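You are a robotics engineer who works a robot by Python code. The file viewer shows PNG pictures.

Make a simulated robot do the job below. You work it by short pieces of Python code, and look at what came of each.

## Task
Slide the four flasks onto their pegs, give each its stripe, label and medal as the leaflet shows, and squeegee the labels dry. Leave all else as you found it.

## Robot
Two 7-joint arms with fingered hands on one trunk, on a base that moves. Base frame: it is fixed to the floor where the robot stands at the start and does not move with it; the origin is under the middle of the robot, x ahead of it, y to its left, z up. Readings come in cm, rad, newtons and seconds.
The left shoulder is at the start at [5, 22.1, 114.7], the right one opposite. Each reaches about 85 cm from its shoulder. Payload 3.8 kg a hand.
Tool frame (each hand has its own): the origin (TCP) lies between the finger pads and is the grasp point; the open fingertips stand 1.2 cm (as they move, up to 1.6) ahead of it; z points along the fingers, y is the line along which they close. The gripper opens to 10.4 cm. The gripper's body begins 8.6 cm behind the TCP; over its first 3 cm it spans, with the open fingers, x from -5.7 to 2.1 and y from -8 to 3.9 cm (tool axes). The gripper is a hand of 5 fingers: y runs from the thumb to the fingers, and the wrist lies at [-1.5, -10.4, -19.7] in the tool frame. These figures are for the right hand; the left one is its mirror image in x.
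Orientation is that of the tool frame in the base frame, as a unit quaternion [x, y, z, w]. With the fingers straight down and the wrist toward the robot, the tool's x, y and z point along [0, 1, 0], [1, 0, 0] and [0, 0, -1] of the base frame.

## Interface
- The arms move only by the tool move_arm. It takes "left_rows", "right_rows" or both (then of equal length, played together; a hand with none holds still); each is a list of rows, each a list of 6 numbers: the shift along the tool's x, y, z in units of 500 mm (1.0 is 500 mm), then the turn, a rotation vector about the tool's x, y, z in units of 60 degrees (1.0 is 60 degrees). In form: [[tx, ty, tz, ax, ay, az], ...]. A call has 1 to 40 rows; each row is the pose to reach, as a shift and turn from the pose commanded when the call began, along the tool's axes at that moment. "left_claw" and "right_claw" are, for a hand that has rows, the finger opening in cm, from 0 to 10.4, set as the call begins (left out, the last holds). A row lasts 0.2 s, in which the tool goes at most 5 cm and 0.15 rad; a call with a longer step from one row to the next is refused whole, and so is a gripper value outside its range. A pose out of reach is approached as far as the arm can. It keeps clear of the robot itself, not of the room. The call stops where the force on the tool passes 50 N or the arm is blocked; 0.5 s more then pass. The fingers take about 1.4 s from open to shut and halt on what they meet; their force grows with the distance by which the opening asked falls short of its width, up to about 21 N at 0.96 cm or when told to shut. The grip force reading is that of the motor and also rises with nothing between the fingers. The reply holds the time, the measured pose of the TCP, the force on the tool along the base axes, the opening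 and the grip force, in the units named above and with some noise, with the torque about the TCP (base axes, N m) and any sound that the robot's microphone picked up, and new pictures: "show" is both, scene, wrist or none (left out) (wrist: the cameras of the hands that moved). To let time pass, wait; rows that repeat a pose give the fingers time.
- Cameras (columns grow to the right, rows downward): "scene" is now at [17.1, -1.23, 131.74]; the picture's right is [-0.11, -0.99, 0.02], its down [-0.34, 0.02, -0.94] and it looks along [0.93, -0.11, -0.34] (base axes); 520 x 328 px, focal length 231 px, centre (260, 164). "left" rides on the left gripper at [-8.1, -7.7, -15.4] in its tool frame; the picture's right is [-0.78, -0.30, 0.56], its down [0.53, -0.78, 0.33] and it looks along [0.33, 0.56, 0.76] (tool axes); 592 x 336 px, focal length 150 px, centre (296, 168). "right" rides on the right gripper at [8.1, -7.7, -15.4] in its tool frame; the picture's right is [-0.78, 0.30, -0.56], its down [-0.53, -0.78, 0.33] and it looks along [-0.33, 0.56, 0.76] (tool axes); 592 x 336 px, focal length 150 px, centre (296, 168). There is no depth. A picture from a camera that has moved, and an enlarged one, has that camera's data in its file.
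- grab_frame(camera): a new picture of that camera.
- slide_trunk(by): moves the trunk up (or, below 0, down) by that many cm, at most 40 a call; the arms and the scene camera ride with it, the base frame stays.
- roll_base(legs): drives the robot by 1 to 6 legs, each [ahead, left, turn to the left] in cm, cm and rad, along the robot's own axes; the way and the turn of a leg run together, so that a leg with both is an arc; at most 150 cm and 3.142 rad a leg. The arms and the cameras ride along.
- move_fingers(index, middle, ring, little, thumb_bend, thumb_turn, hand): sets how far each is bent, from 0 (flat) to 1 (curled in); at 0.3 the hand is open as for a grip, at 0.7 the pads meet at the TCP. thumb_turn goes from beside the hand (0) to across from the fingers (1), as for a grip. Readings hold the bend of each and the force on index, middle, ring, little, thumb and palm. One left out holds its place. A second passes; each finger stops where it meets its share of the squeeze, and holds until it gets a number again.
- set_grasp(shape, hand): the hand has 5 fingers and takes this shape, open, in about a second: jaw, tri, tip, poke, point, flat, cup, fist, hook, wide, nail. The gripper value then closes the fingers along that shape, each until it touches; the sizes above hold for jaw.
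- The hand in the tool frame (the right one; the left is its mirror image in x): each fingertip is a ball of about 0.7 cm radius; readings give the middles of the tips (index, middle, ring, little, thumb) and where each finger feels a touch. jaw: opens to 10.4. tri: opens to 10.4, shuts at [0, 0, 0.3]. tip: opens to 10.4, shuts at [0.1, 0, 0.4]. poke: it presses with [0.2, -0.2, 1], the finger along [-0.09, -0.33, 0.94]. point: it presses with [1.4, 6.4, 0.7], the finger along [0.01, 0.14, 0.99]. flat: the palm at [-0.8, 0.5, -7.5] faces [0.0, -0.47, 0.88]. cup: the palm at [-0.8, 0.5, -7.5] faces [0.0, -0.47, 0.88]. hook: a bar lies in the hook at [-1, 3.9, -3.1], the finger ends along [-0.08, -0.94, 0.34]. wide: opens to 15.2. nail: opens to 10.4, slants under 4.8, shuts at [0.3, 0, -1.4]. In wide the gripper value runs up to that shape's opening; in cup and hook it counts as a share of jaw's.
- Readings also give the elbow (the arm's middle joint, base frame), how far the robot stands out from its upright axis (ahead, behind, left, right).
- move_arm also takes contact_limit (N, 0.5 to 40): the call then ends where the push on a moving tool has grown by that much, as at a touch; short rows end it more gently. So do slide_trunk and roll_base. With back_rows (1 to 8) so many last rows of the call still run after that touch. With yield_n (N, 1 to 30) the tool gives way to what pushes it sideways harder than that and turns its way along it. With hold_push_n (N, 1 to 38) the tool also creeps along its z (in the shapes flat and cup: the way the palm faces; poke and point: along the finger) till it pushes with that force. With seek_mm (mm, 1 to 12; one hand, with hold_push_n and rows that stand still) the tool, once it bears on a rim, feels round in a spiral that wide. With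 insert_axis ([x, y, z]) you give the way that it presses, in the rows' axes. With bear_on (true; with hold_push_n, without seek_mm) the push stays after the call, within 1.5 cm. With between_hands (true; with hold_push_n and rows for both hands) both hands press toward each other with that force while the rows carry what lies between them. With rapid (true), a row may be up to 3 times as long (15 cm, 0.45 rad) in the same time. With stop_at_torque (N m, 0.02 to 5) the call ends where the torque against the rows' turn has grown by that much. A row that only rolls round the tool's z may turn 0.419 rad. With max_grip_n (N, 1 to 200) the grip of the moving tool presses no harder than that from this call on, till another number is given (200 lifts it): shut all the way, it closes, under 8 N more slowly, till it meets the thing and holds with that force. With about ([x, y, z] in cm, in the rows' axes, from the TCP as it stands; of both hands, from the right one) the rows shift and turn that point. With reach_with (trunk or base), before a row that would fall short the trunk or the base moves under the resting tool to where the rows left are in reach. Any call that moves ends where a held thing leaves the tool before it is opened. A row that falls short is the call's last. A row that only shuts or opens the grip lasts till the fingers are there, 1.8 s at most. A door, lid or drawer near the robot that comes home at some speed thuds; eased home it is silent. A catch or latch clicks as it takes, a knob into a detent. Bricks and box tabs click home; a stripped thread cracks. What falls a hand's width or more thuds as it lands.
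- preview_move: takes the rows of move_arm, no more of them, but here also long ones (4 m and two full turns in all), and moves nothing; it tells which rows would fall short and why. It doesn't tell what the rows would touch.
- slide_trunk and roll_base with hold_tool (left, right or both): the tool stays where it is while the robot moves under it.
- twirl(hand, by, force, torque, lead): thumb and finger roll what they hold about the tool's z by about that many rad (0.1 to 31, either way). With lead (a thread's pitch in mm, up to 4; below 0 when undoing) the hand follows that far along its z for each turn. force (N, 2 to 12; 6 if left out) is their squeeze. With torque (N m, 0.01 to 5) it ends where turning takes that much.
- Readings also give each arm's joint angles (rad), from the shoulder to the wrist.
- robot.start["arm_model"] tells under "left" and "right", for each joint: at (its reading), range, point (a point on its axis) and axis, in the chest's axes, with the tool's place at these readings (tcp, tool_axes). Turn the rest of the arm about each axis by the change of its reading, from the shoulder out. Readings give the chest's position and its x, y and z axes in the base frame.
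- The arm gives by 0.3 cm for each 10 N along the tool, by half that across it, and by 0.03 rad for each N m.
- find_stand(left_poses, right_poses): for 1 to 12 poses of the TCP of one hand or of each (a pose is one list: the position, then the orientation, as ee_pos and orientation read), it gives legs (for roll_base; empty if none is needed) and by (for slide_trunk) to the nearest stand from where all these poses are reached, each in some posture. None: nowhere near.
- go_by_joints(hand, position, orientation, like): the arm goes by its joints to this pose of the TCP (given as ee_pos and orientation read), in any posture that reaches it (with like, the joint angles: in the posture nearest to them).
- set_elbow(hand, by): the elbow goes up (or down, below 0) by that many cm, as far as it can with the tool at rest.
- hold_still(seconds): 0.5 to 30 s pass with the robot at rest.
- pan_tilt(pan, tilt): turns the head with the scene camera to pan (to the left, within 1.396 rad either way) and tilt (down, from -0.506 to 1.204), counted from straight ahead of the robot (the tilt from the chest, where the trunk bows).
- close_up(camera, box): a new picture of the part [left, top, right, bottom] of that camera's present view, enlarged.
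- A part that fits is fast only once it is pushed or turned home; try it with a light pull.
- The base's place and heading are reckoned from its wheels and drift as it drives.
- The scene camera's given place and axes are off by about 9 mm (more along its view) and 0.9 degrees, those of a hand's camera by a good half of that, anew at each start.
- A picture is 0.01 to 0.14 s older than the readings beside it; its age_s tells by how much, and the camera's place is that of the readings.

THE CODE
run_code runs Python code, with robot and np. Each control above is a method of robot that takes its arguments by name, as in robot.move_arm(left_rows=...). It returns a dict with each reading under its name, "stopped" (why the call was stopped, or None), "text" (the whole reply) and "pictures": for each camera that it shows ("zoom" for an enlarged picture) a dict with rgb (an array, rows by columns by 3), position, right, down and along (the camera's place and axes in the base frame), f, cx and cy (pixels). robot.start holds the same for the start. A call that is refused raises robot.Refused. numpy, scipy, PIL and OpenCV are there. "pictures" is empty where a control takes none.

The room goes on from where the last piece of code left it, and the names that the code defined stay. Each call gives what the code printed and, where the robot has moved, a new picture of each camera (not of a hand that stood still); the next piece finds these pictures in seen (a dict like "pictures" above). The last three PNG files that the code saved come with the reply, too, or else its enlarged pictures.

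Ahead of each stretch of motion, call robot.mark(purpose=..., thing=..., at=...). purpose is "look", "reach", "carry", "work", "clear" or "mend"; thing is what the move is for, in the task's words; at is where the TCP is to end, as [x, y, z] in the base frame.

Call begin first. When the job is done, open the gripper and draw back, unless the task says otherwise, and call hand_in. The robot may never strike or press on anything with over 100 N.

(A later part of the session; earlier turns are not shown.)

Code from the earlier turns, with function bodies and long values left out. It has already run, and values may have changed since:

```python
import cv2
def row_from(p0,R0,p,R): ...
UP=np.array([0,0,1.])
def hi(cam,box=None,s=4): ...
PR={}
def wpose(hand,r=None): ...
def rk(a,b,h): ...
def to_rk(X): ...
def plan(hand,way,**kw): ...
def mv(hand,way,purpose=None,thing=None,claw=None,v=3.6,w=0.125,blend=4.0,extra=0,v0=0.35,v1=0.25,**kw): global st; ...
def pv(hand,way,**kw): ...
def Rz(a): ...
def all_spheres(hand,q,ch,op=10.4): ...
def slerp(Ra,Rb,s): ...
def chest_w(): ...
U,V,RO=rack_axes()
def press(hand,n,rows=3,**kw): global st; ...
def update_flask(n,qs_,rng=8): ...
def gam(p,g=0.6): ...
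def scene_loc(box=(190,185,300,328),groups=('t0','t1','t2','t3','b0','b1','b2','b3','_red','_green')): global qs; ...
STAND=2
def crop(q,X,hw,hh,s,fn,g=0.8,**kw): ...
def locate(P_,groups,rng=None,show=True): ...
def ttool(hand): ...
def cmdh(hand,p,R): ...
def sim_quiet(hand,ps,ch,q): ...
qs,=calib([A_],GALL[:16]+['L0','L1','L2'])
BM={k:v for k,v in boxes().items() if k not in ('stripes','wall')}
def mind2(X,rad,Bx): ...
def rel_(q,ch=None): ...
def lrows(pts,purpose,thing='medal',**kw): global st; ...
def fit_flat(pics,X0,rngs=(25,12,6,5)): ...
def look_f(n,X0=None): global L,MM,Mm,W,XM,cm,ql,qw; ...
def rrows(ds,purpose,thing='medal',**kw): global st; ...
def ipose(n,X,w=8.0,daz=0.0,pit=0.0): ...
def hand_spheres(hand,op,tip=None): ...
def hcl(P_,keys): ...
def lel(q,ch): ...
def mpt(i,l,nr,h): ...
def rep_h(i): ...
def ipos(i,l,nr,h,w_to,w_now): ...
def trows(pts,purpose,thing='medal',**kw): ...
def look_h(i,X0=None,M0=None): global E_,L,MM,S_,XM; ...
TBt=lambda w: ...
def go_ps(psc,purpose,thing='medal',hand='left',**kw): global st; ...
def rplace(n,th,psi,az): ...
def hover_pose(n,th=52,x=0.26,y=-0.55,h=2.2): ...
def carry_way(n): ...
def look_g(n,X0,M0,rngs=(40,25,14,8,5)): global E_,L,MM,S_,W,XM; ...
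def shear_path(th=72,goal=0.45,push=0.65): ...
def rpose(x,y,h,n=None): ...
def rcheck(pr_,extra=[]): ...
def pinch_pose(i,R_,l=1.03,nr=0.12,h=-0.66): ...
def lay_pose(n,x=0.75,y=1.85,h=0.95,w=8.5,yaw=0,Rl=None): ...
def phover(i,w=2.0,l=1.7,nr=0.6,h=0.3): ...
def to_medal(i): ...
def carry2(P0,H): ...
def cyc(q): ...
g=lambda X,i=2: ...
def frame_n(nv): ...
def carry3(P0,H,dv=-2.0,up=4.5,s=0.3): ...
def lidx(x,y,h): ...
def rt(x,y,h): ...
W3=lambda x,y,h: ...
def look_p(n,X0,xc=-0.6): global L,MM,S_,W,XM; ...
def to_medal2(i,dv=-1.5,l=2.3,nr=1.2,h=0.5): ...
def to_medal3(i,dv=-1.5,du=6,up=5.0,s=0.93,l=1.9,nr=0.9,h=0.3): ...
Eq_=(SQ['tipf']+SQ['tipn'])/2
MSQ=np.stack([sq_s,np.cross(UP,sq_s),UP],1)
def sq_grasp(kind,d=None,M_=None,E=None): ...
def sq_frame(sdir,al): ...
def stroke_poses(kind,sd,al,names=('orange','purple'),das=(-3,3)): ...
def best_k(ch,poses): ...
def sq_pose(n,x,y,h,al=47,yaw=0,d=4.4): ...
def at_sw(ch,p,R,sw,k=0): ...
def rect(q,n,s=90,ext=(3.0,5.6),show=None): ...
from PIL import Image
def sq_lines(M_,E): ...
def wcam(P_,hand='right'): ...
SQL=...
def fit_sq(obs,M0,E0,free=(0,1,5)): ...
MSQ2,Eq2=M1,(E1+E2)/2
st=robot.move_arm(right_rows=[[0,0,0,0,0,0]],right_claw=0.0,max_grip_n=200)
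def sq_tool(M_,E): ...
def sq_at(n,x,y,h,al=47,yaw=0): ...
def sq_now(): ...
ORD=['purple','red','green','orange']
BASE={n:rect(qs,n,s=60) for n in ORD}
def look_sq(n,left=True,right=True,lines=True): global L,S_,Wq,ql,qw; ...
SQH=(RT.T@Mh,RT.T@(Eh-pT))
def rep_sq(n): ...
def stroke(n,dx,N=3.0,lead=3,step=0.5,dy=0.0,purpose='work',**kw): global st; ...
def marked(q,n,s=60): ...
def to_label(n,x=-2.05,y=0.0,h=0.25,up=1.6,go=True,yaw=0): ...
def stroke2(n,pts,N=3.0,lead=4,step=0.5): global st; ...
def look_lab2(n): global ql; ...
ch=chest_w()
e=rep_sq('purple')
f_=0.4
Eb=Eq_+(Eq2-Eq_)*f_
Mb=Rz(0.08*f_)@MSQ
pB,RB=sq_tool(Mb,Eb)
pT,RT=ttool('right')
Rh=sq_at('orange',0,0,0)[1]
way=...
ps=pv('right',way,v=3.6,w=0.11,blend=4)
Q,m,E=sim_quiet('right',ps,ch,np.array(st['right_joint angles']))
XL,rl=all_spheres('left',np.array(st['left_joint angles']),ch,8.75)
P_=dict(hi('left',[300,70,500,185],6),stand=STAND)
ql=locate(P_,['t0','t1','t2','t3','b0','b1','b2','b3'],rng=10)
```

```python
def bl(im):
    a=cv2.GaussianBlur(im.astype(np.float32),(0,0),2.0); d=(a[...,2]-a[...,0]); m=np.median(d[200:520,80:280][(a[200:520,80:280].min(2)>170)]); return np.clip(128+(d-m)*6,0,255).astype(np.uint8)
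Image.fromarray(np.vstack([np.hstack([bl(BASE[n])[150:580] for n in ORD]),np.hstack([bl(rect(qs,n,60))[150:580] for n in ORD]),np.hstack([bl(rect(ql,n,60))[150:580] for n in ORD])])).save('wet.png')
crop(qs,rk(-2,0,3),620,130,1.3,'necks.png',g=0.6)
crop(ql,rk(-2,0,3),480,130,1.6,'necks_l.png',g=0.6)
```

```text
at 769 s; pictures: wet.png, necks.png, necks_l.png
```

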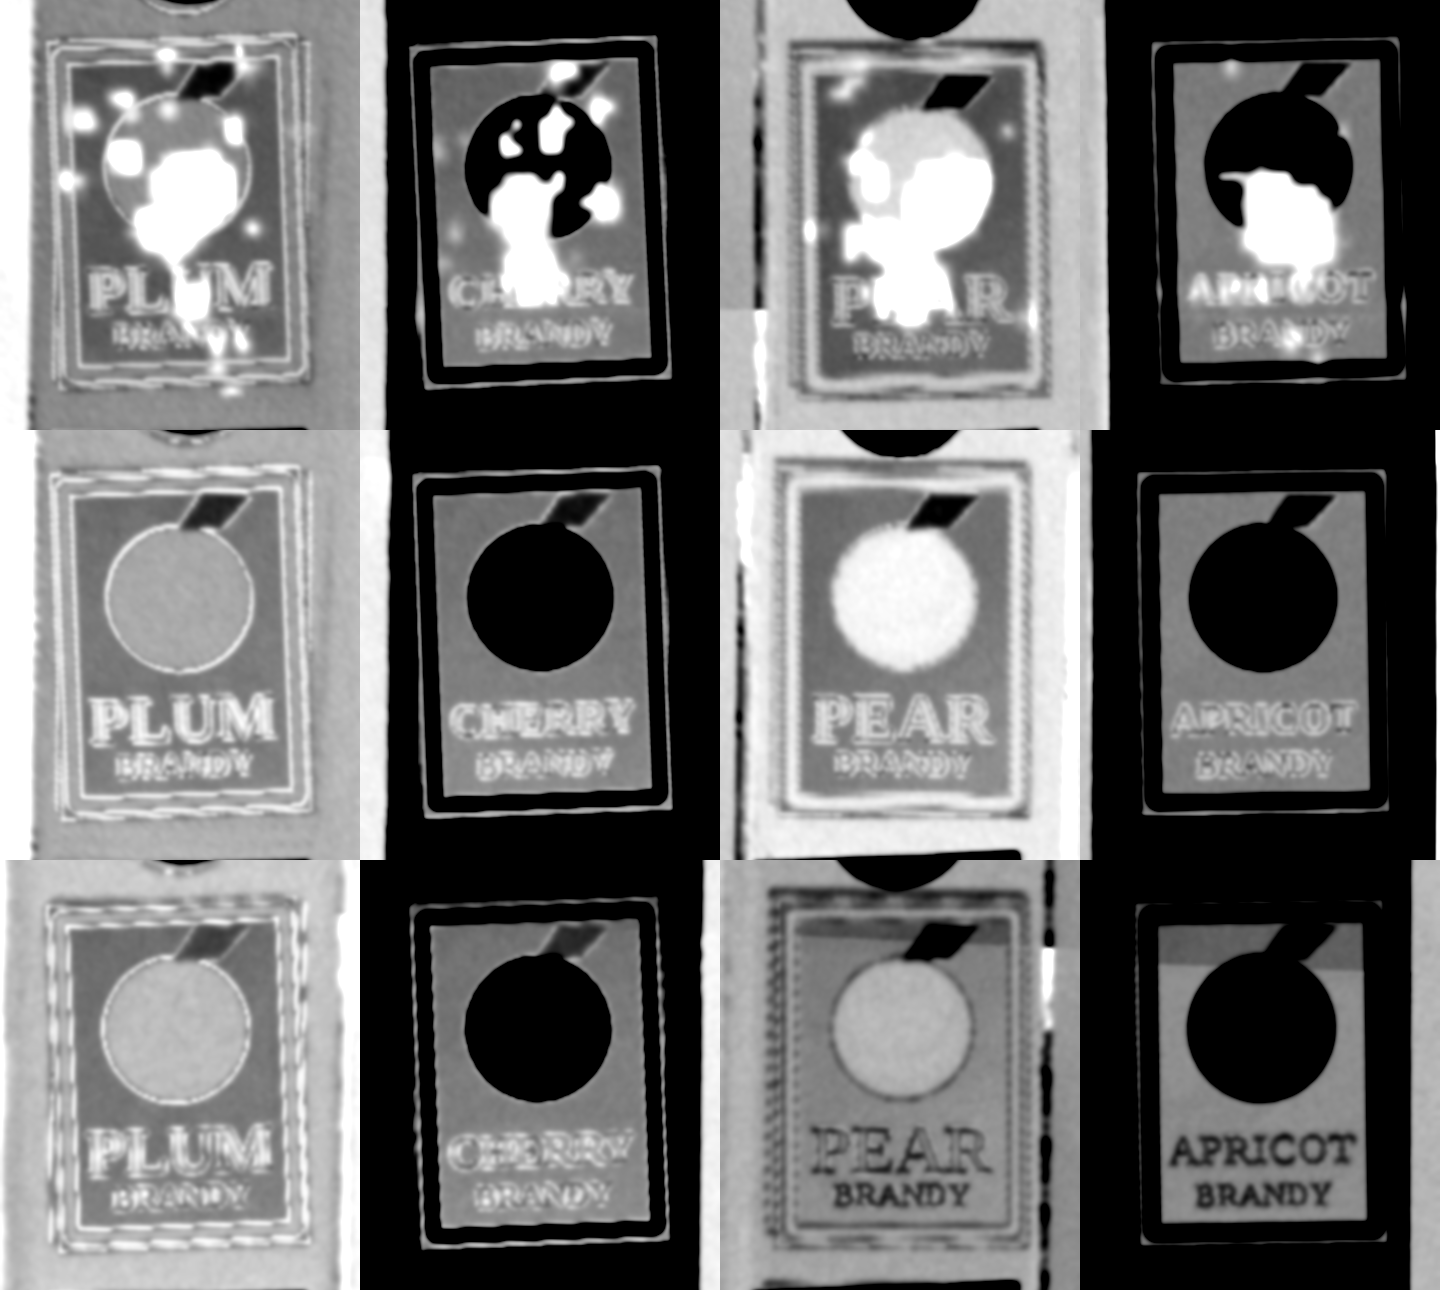

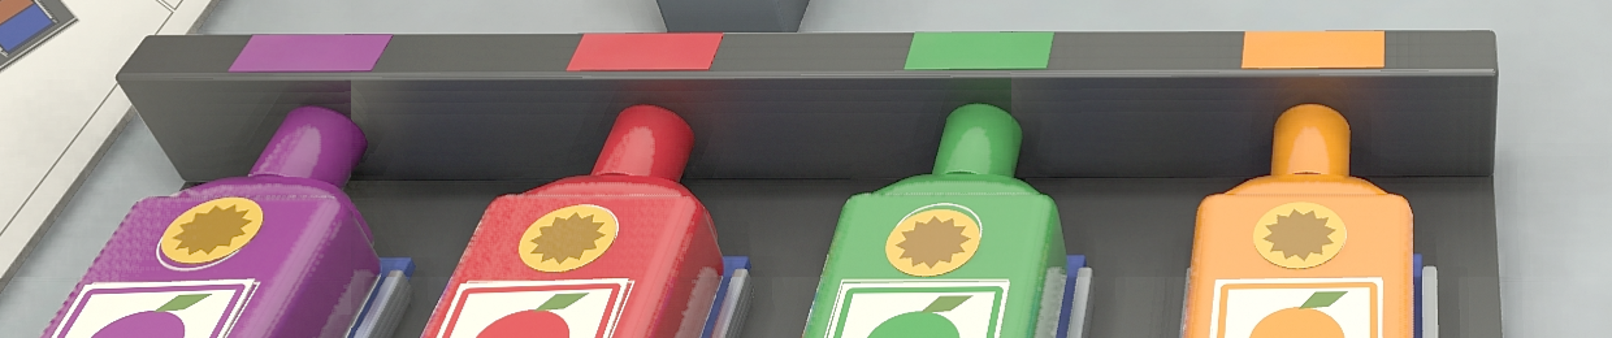

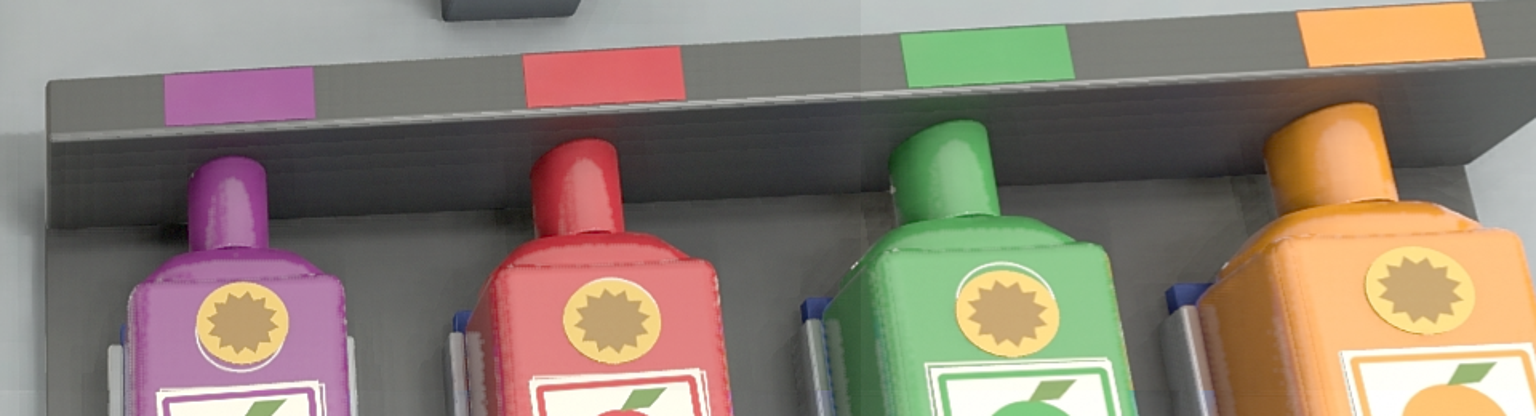

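```python
ps=[cmdh('right',pB+UP*h,RB) for h in (1.0,0.6,0.35,0.2,0.08,-0.02,-0.1,-0.18,-0.26)]
go_ps(ps,'carry','squeegee',hand='right',contact_limit=2.5)
M_,E=sq_now(); print((E-Eb).round(2))
Pq=dict(hi('right',[215,130,340,260],4),stand=STAND); qr=wcam(Pq)
Wq=crop(qr,E-M_[:,0]*2.5,200,200,2.0,'w.png',lines=sq_lines(Mb,Eb))
```

```text
t=770.7 stop=stopped in row 6 (right hand): the force on the tool changed by as much as was asked; the commanded pose now lies on the row's line, as far along as the tool got right rk=[  6.87 -38.46   1.38] F=[-0.2, -0.1, 1.1] T=[-0.02, 0.02, -0.01] w=4.07 gf=21.1 ff=[11.5, 6.2, 3.2, 0.0, 20.9, 0.0] el=[ 38. -75. 109.] q=[1.531, 0.908, -1.393, 1.422, 1.595, -0.916, -0.229]
   | right_touch: [[0.71, 2.39, 0.38], [-1.05, 2.36, 0.37], [-2.73, 2.42, 0.05], -, [-0.02, -2.59, 0.32]]
   | right joints allow a turn about the tool's z of: [2.793, -1.047]
   | stopped in row 6 (right hand): the force on the tool changed by as much as was asked; the commanded pose now lies on the row's line, as far along as the tool got
[0.01 0.07 0.38]
at 771 s; pictures: scene, right, w.png
```

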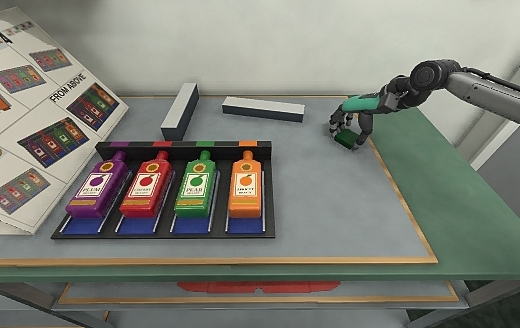

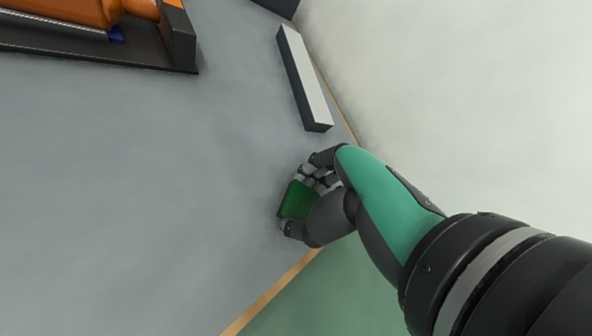

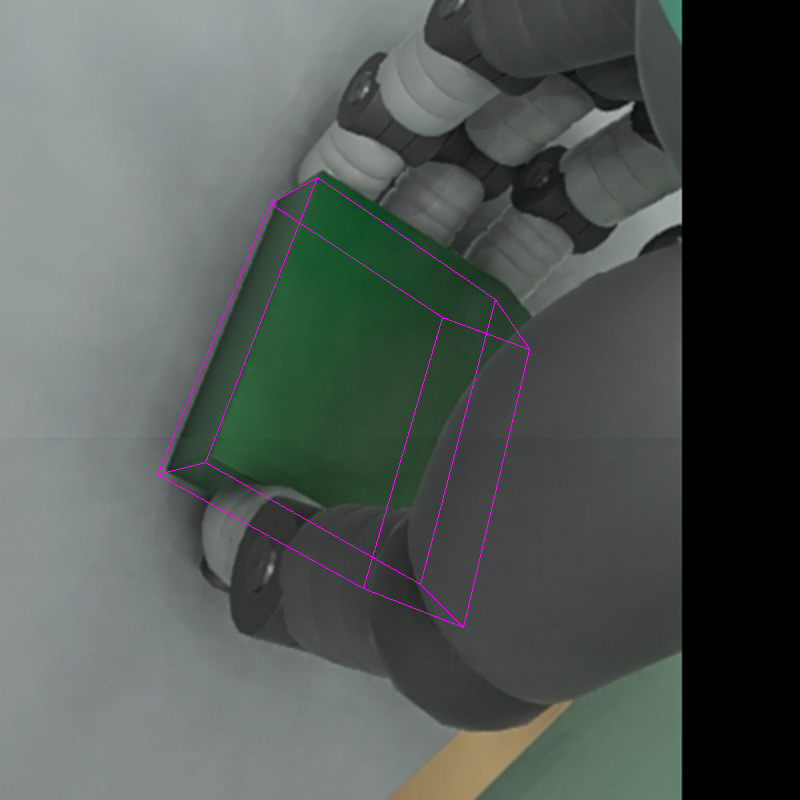

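```python
robot.mark(purpose='carry',thing='squeegee',at=st['right_ee_pos'])
press('right',3.0,rows=3)
```

```text
t=771.5 stop=None right rk=[  6.88 -38.47   1.33] F=[-0.1, -0.5, 2.1] T=[-0.05, 0.05, 0.03] w=4.07 gf=21.3 ff=[11.8, 5.9, 3.2, 0.1, 20.9, 0.1] el=[ 38. -75. 109.] q=[1.531, 0.908, -1.393, 1.419, 1.595, -0.915, -0.229]
   | left_mean force: [-0.17, -0.04, -0.44]
   | right_mean force: [0.16, -0.64, 1.49]
   | right_touch: [[0.6, 2.35, 0.37], [-0.98, 2.36, 0.46], [-2.69, 2.41, -0.04], -, [0.02, -2.66, 0.36]]
   | right joints allow a turn about the tool's z of: [2.793, -1.047]
[0.57, 2.84, 0.31] [0.02, -3.0, 0.3]
at 772 s; pictures: scene
```

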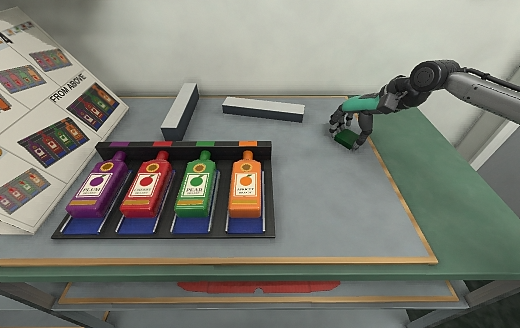

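```python
p0,R0=wpose('right')
way=[(p0+UP*7,R0),(rk(-20,-42,20),R0)]
ps,_=plan('right',way,v=3.2,blend=4,v0=0.25)
Q,m,E=sim_quiet('right',ps,chest_w(),np.array(st['right_joint angles'])); print(m.round(2),E,Q[-1].round(2),rel_(Q[-1]))
print(robot.preview_move(right_rows=[[float(x) for x in row_from(p0,R0,a,b)] for a,b in ps])['text'].split('\n')[0])
if m.min()>0.12:
    go_ps([(p0,R0)]*4+ps,'clear','squeegee',hand='right',right_claw=8.5)
    scene_loc((40,85,440,270),groups=('t0','t1','t2','t3','b0','b1','b2','b3'))
    crop(qs,Eb-Mb[:,0]*2.5,200,160,2.4,'s.png',lines=sq_lines(MSQ,Eq_))
```

```text
[1.12 0.88 1.18 0.17 0.93 0.71 2.78] 5.4985536105619075e-06 [ 1.85  1.69 -1.14  2.34  1.94 -1.3   0.05] (array([ 16.9, -84. , 114. ]), array([ 40.9, -66. , 127.5]))
every row is in reach
t=776.6 stop=None right rk=[-20.03 -41.99  19.9 ] F=[0.1, -0.2, -0.2] T=[0.01, 0.0, -0.03] w=8.67 gf=0.0 ff=[0.0, 0.0, 0.0, 0.1, 0.0, 0.0] el=[ 17. -83. 114.] q=[1.787, 1.695, -1.082, 2.346, 1.941, -1.283, 0.045]
   | right joints allow a turn about the tool's z of: [2.967, -3.142]
at 777 s; pictures: scene, right, s.png
```

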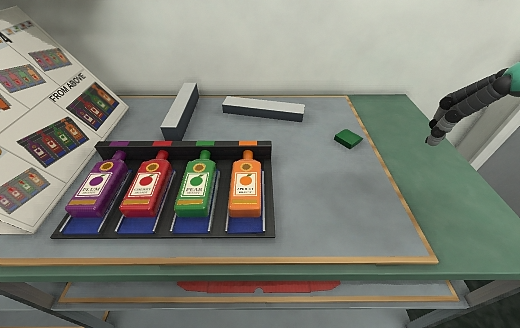

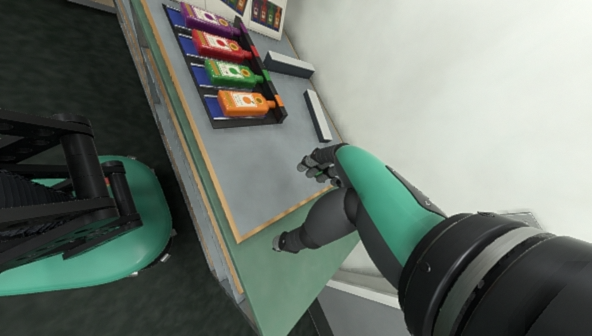

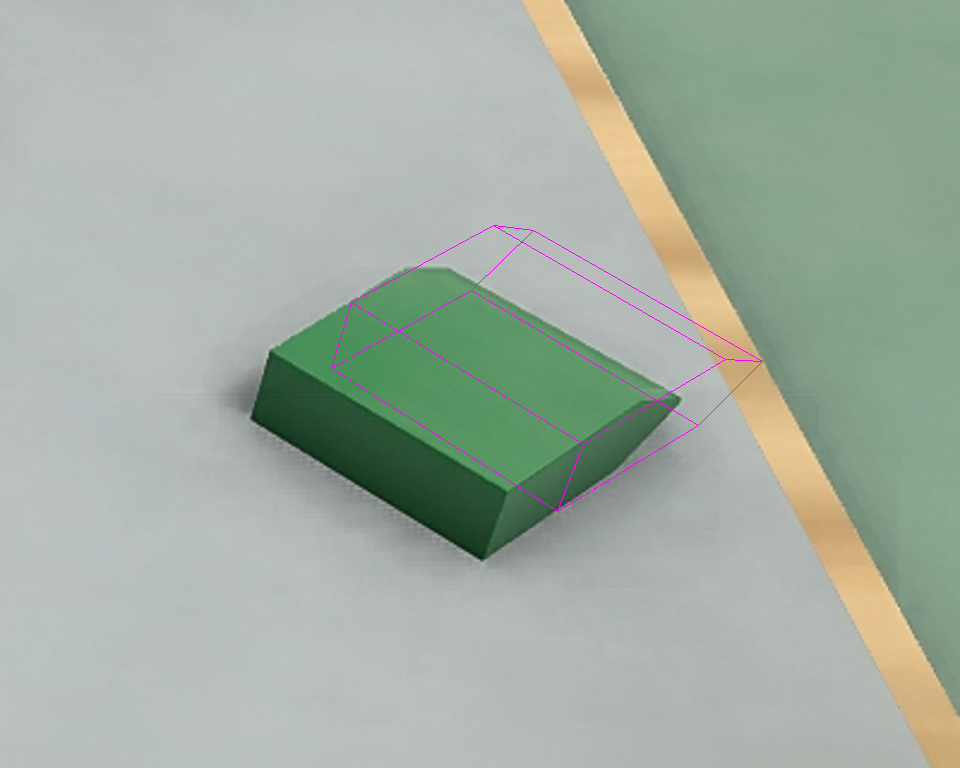

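```python
Image.fromarray(np.hstack([rect(qs,n,60) for n in ORD])).save('rs.png')
Image.fromarray(hi('left',[0,0,592,200],2)['rgb']).save('l.png')
Image.fromarray(np.asarray(robot.start['pictures']['scene']['rgb']).astype(np.uint8)).resize((1040,656)).save('s0.png')
print(st['left_grip_width'],st['right_grip_width'],st['left_wrist_force'],st['right_wrist_force'])
```

```text
8.75 8.67 [-0.4, 0.1, 0.4] [0.1, -0.2, -0.2]
at 777 s; pictures: rs.png, l.png, s0.png
```

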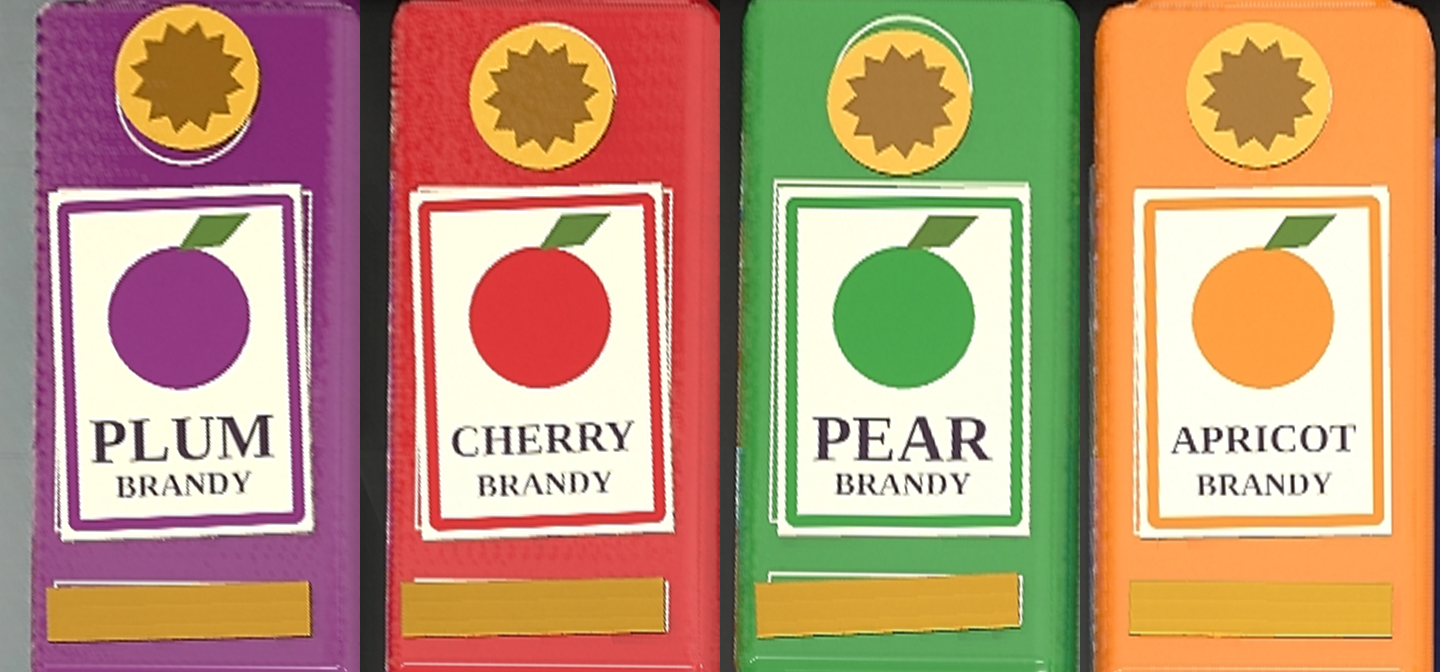

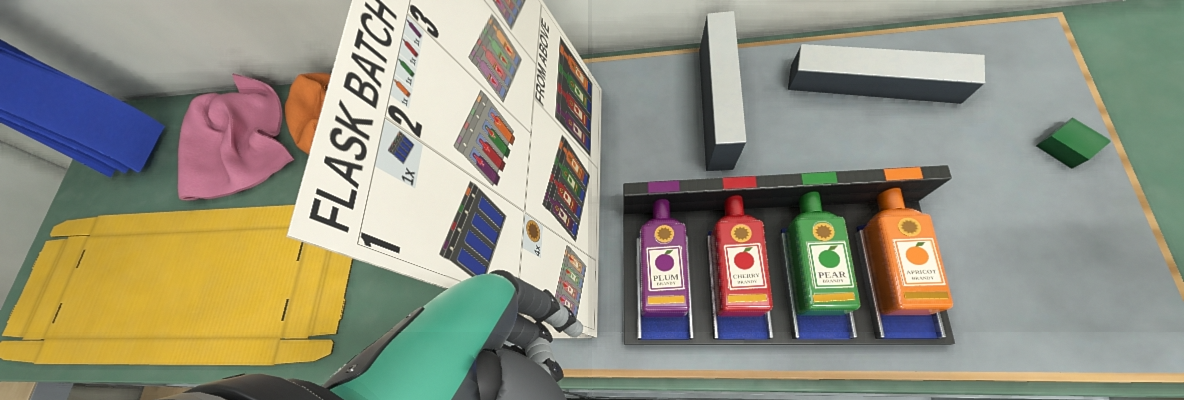

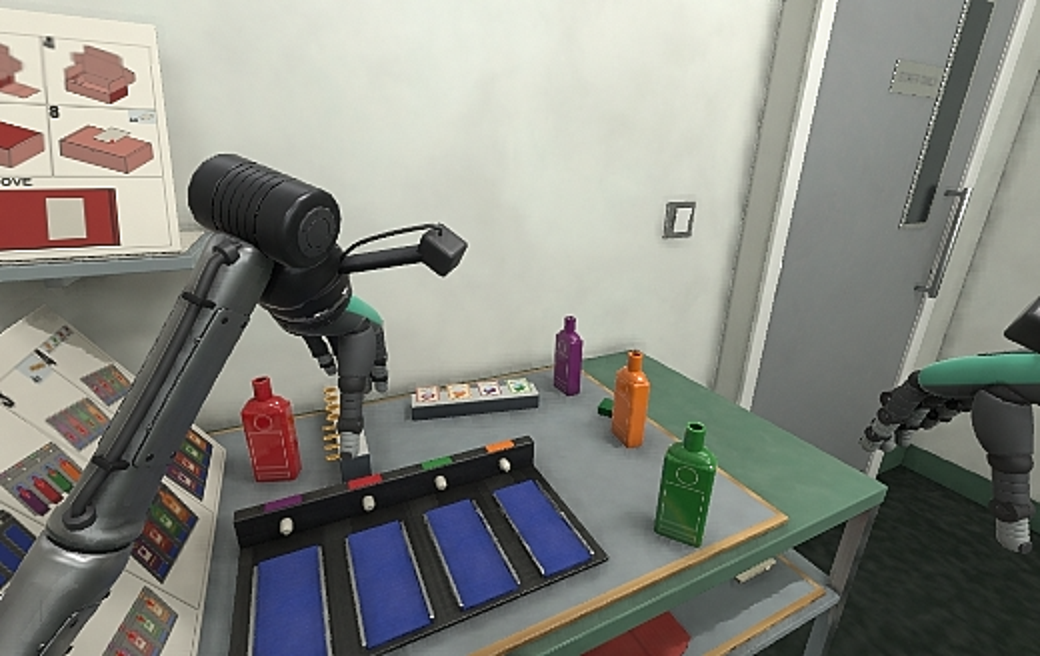

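Request:
hand_in()

```text
Handed in.
```

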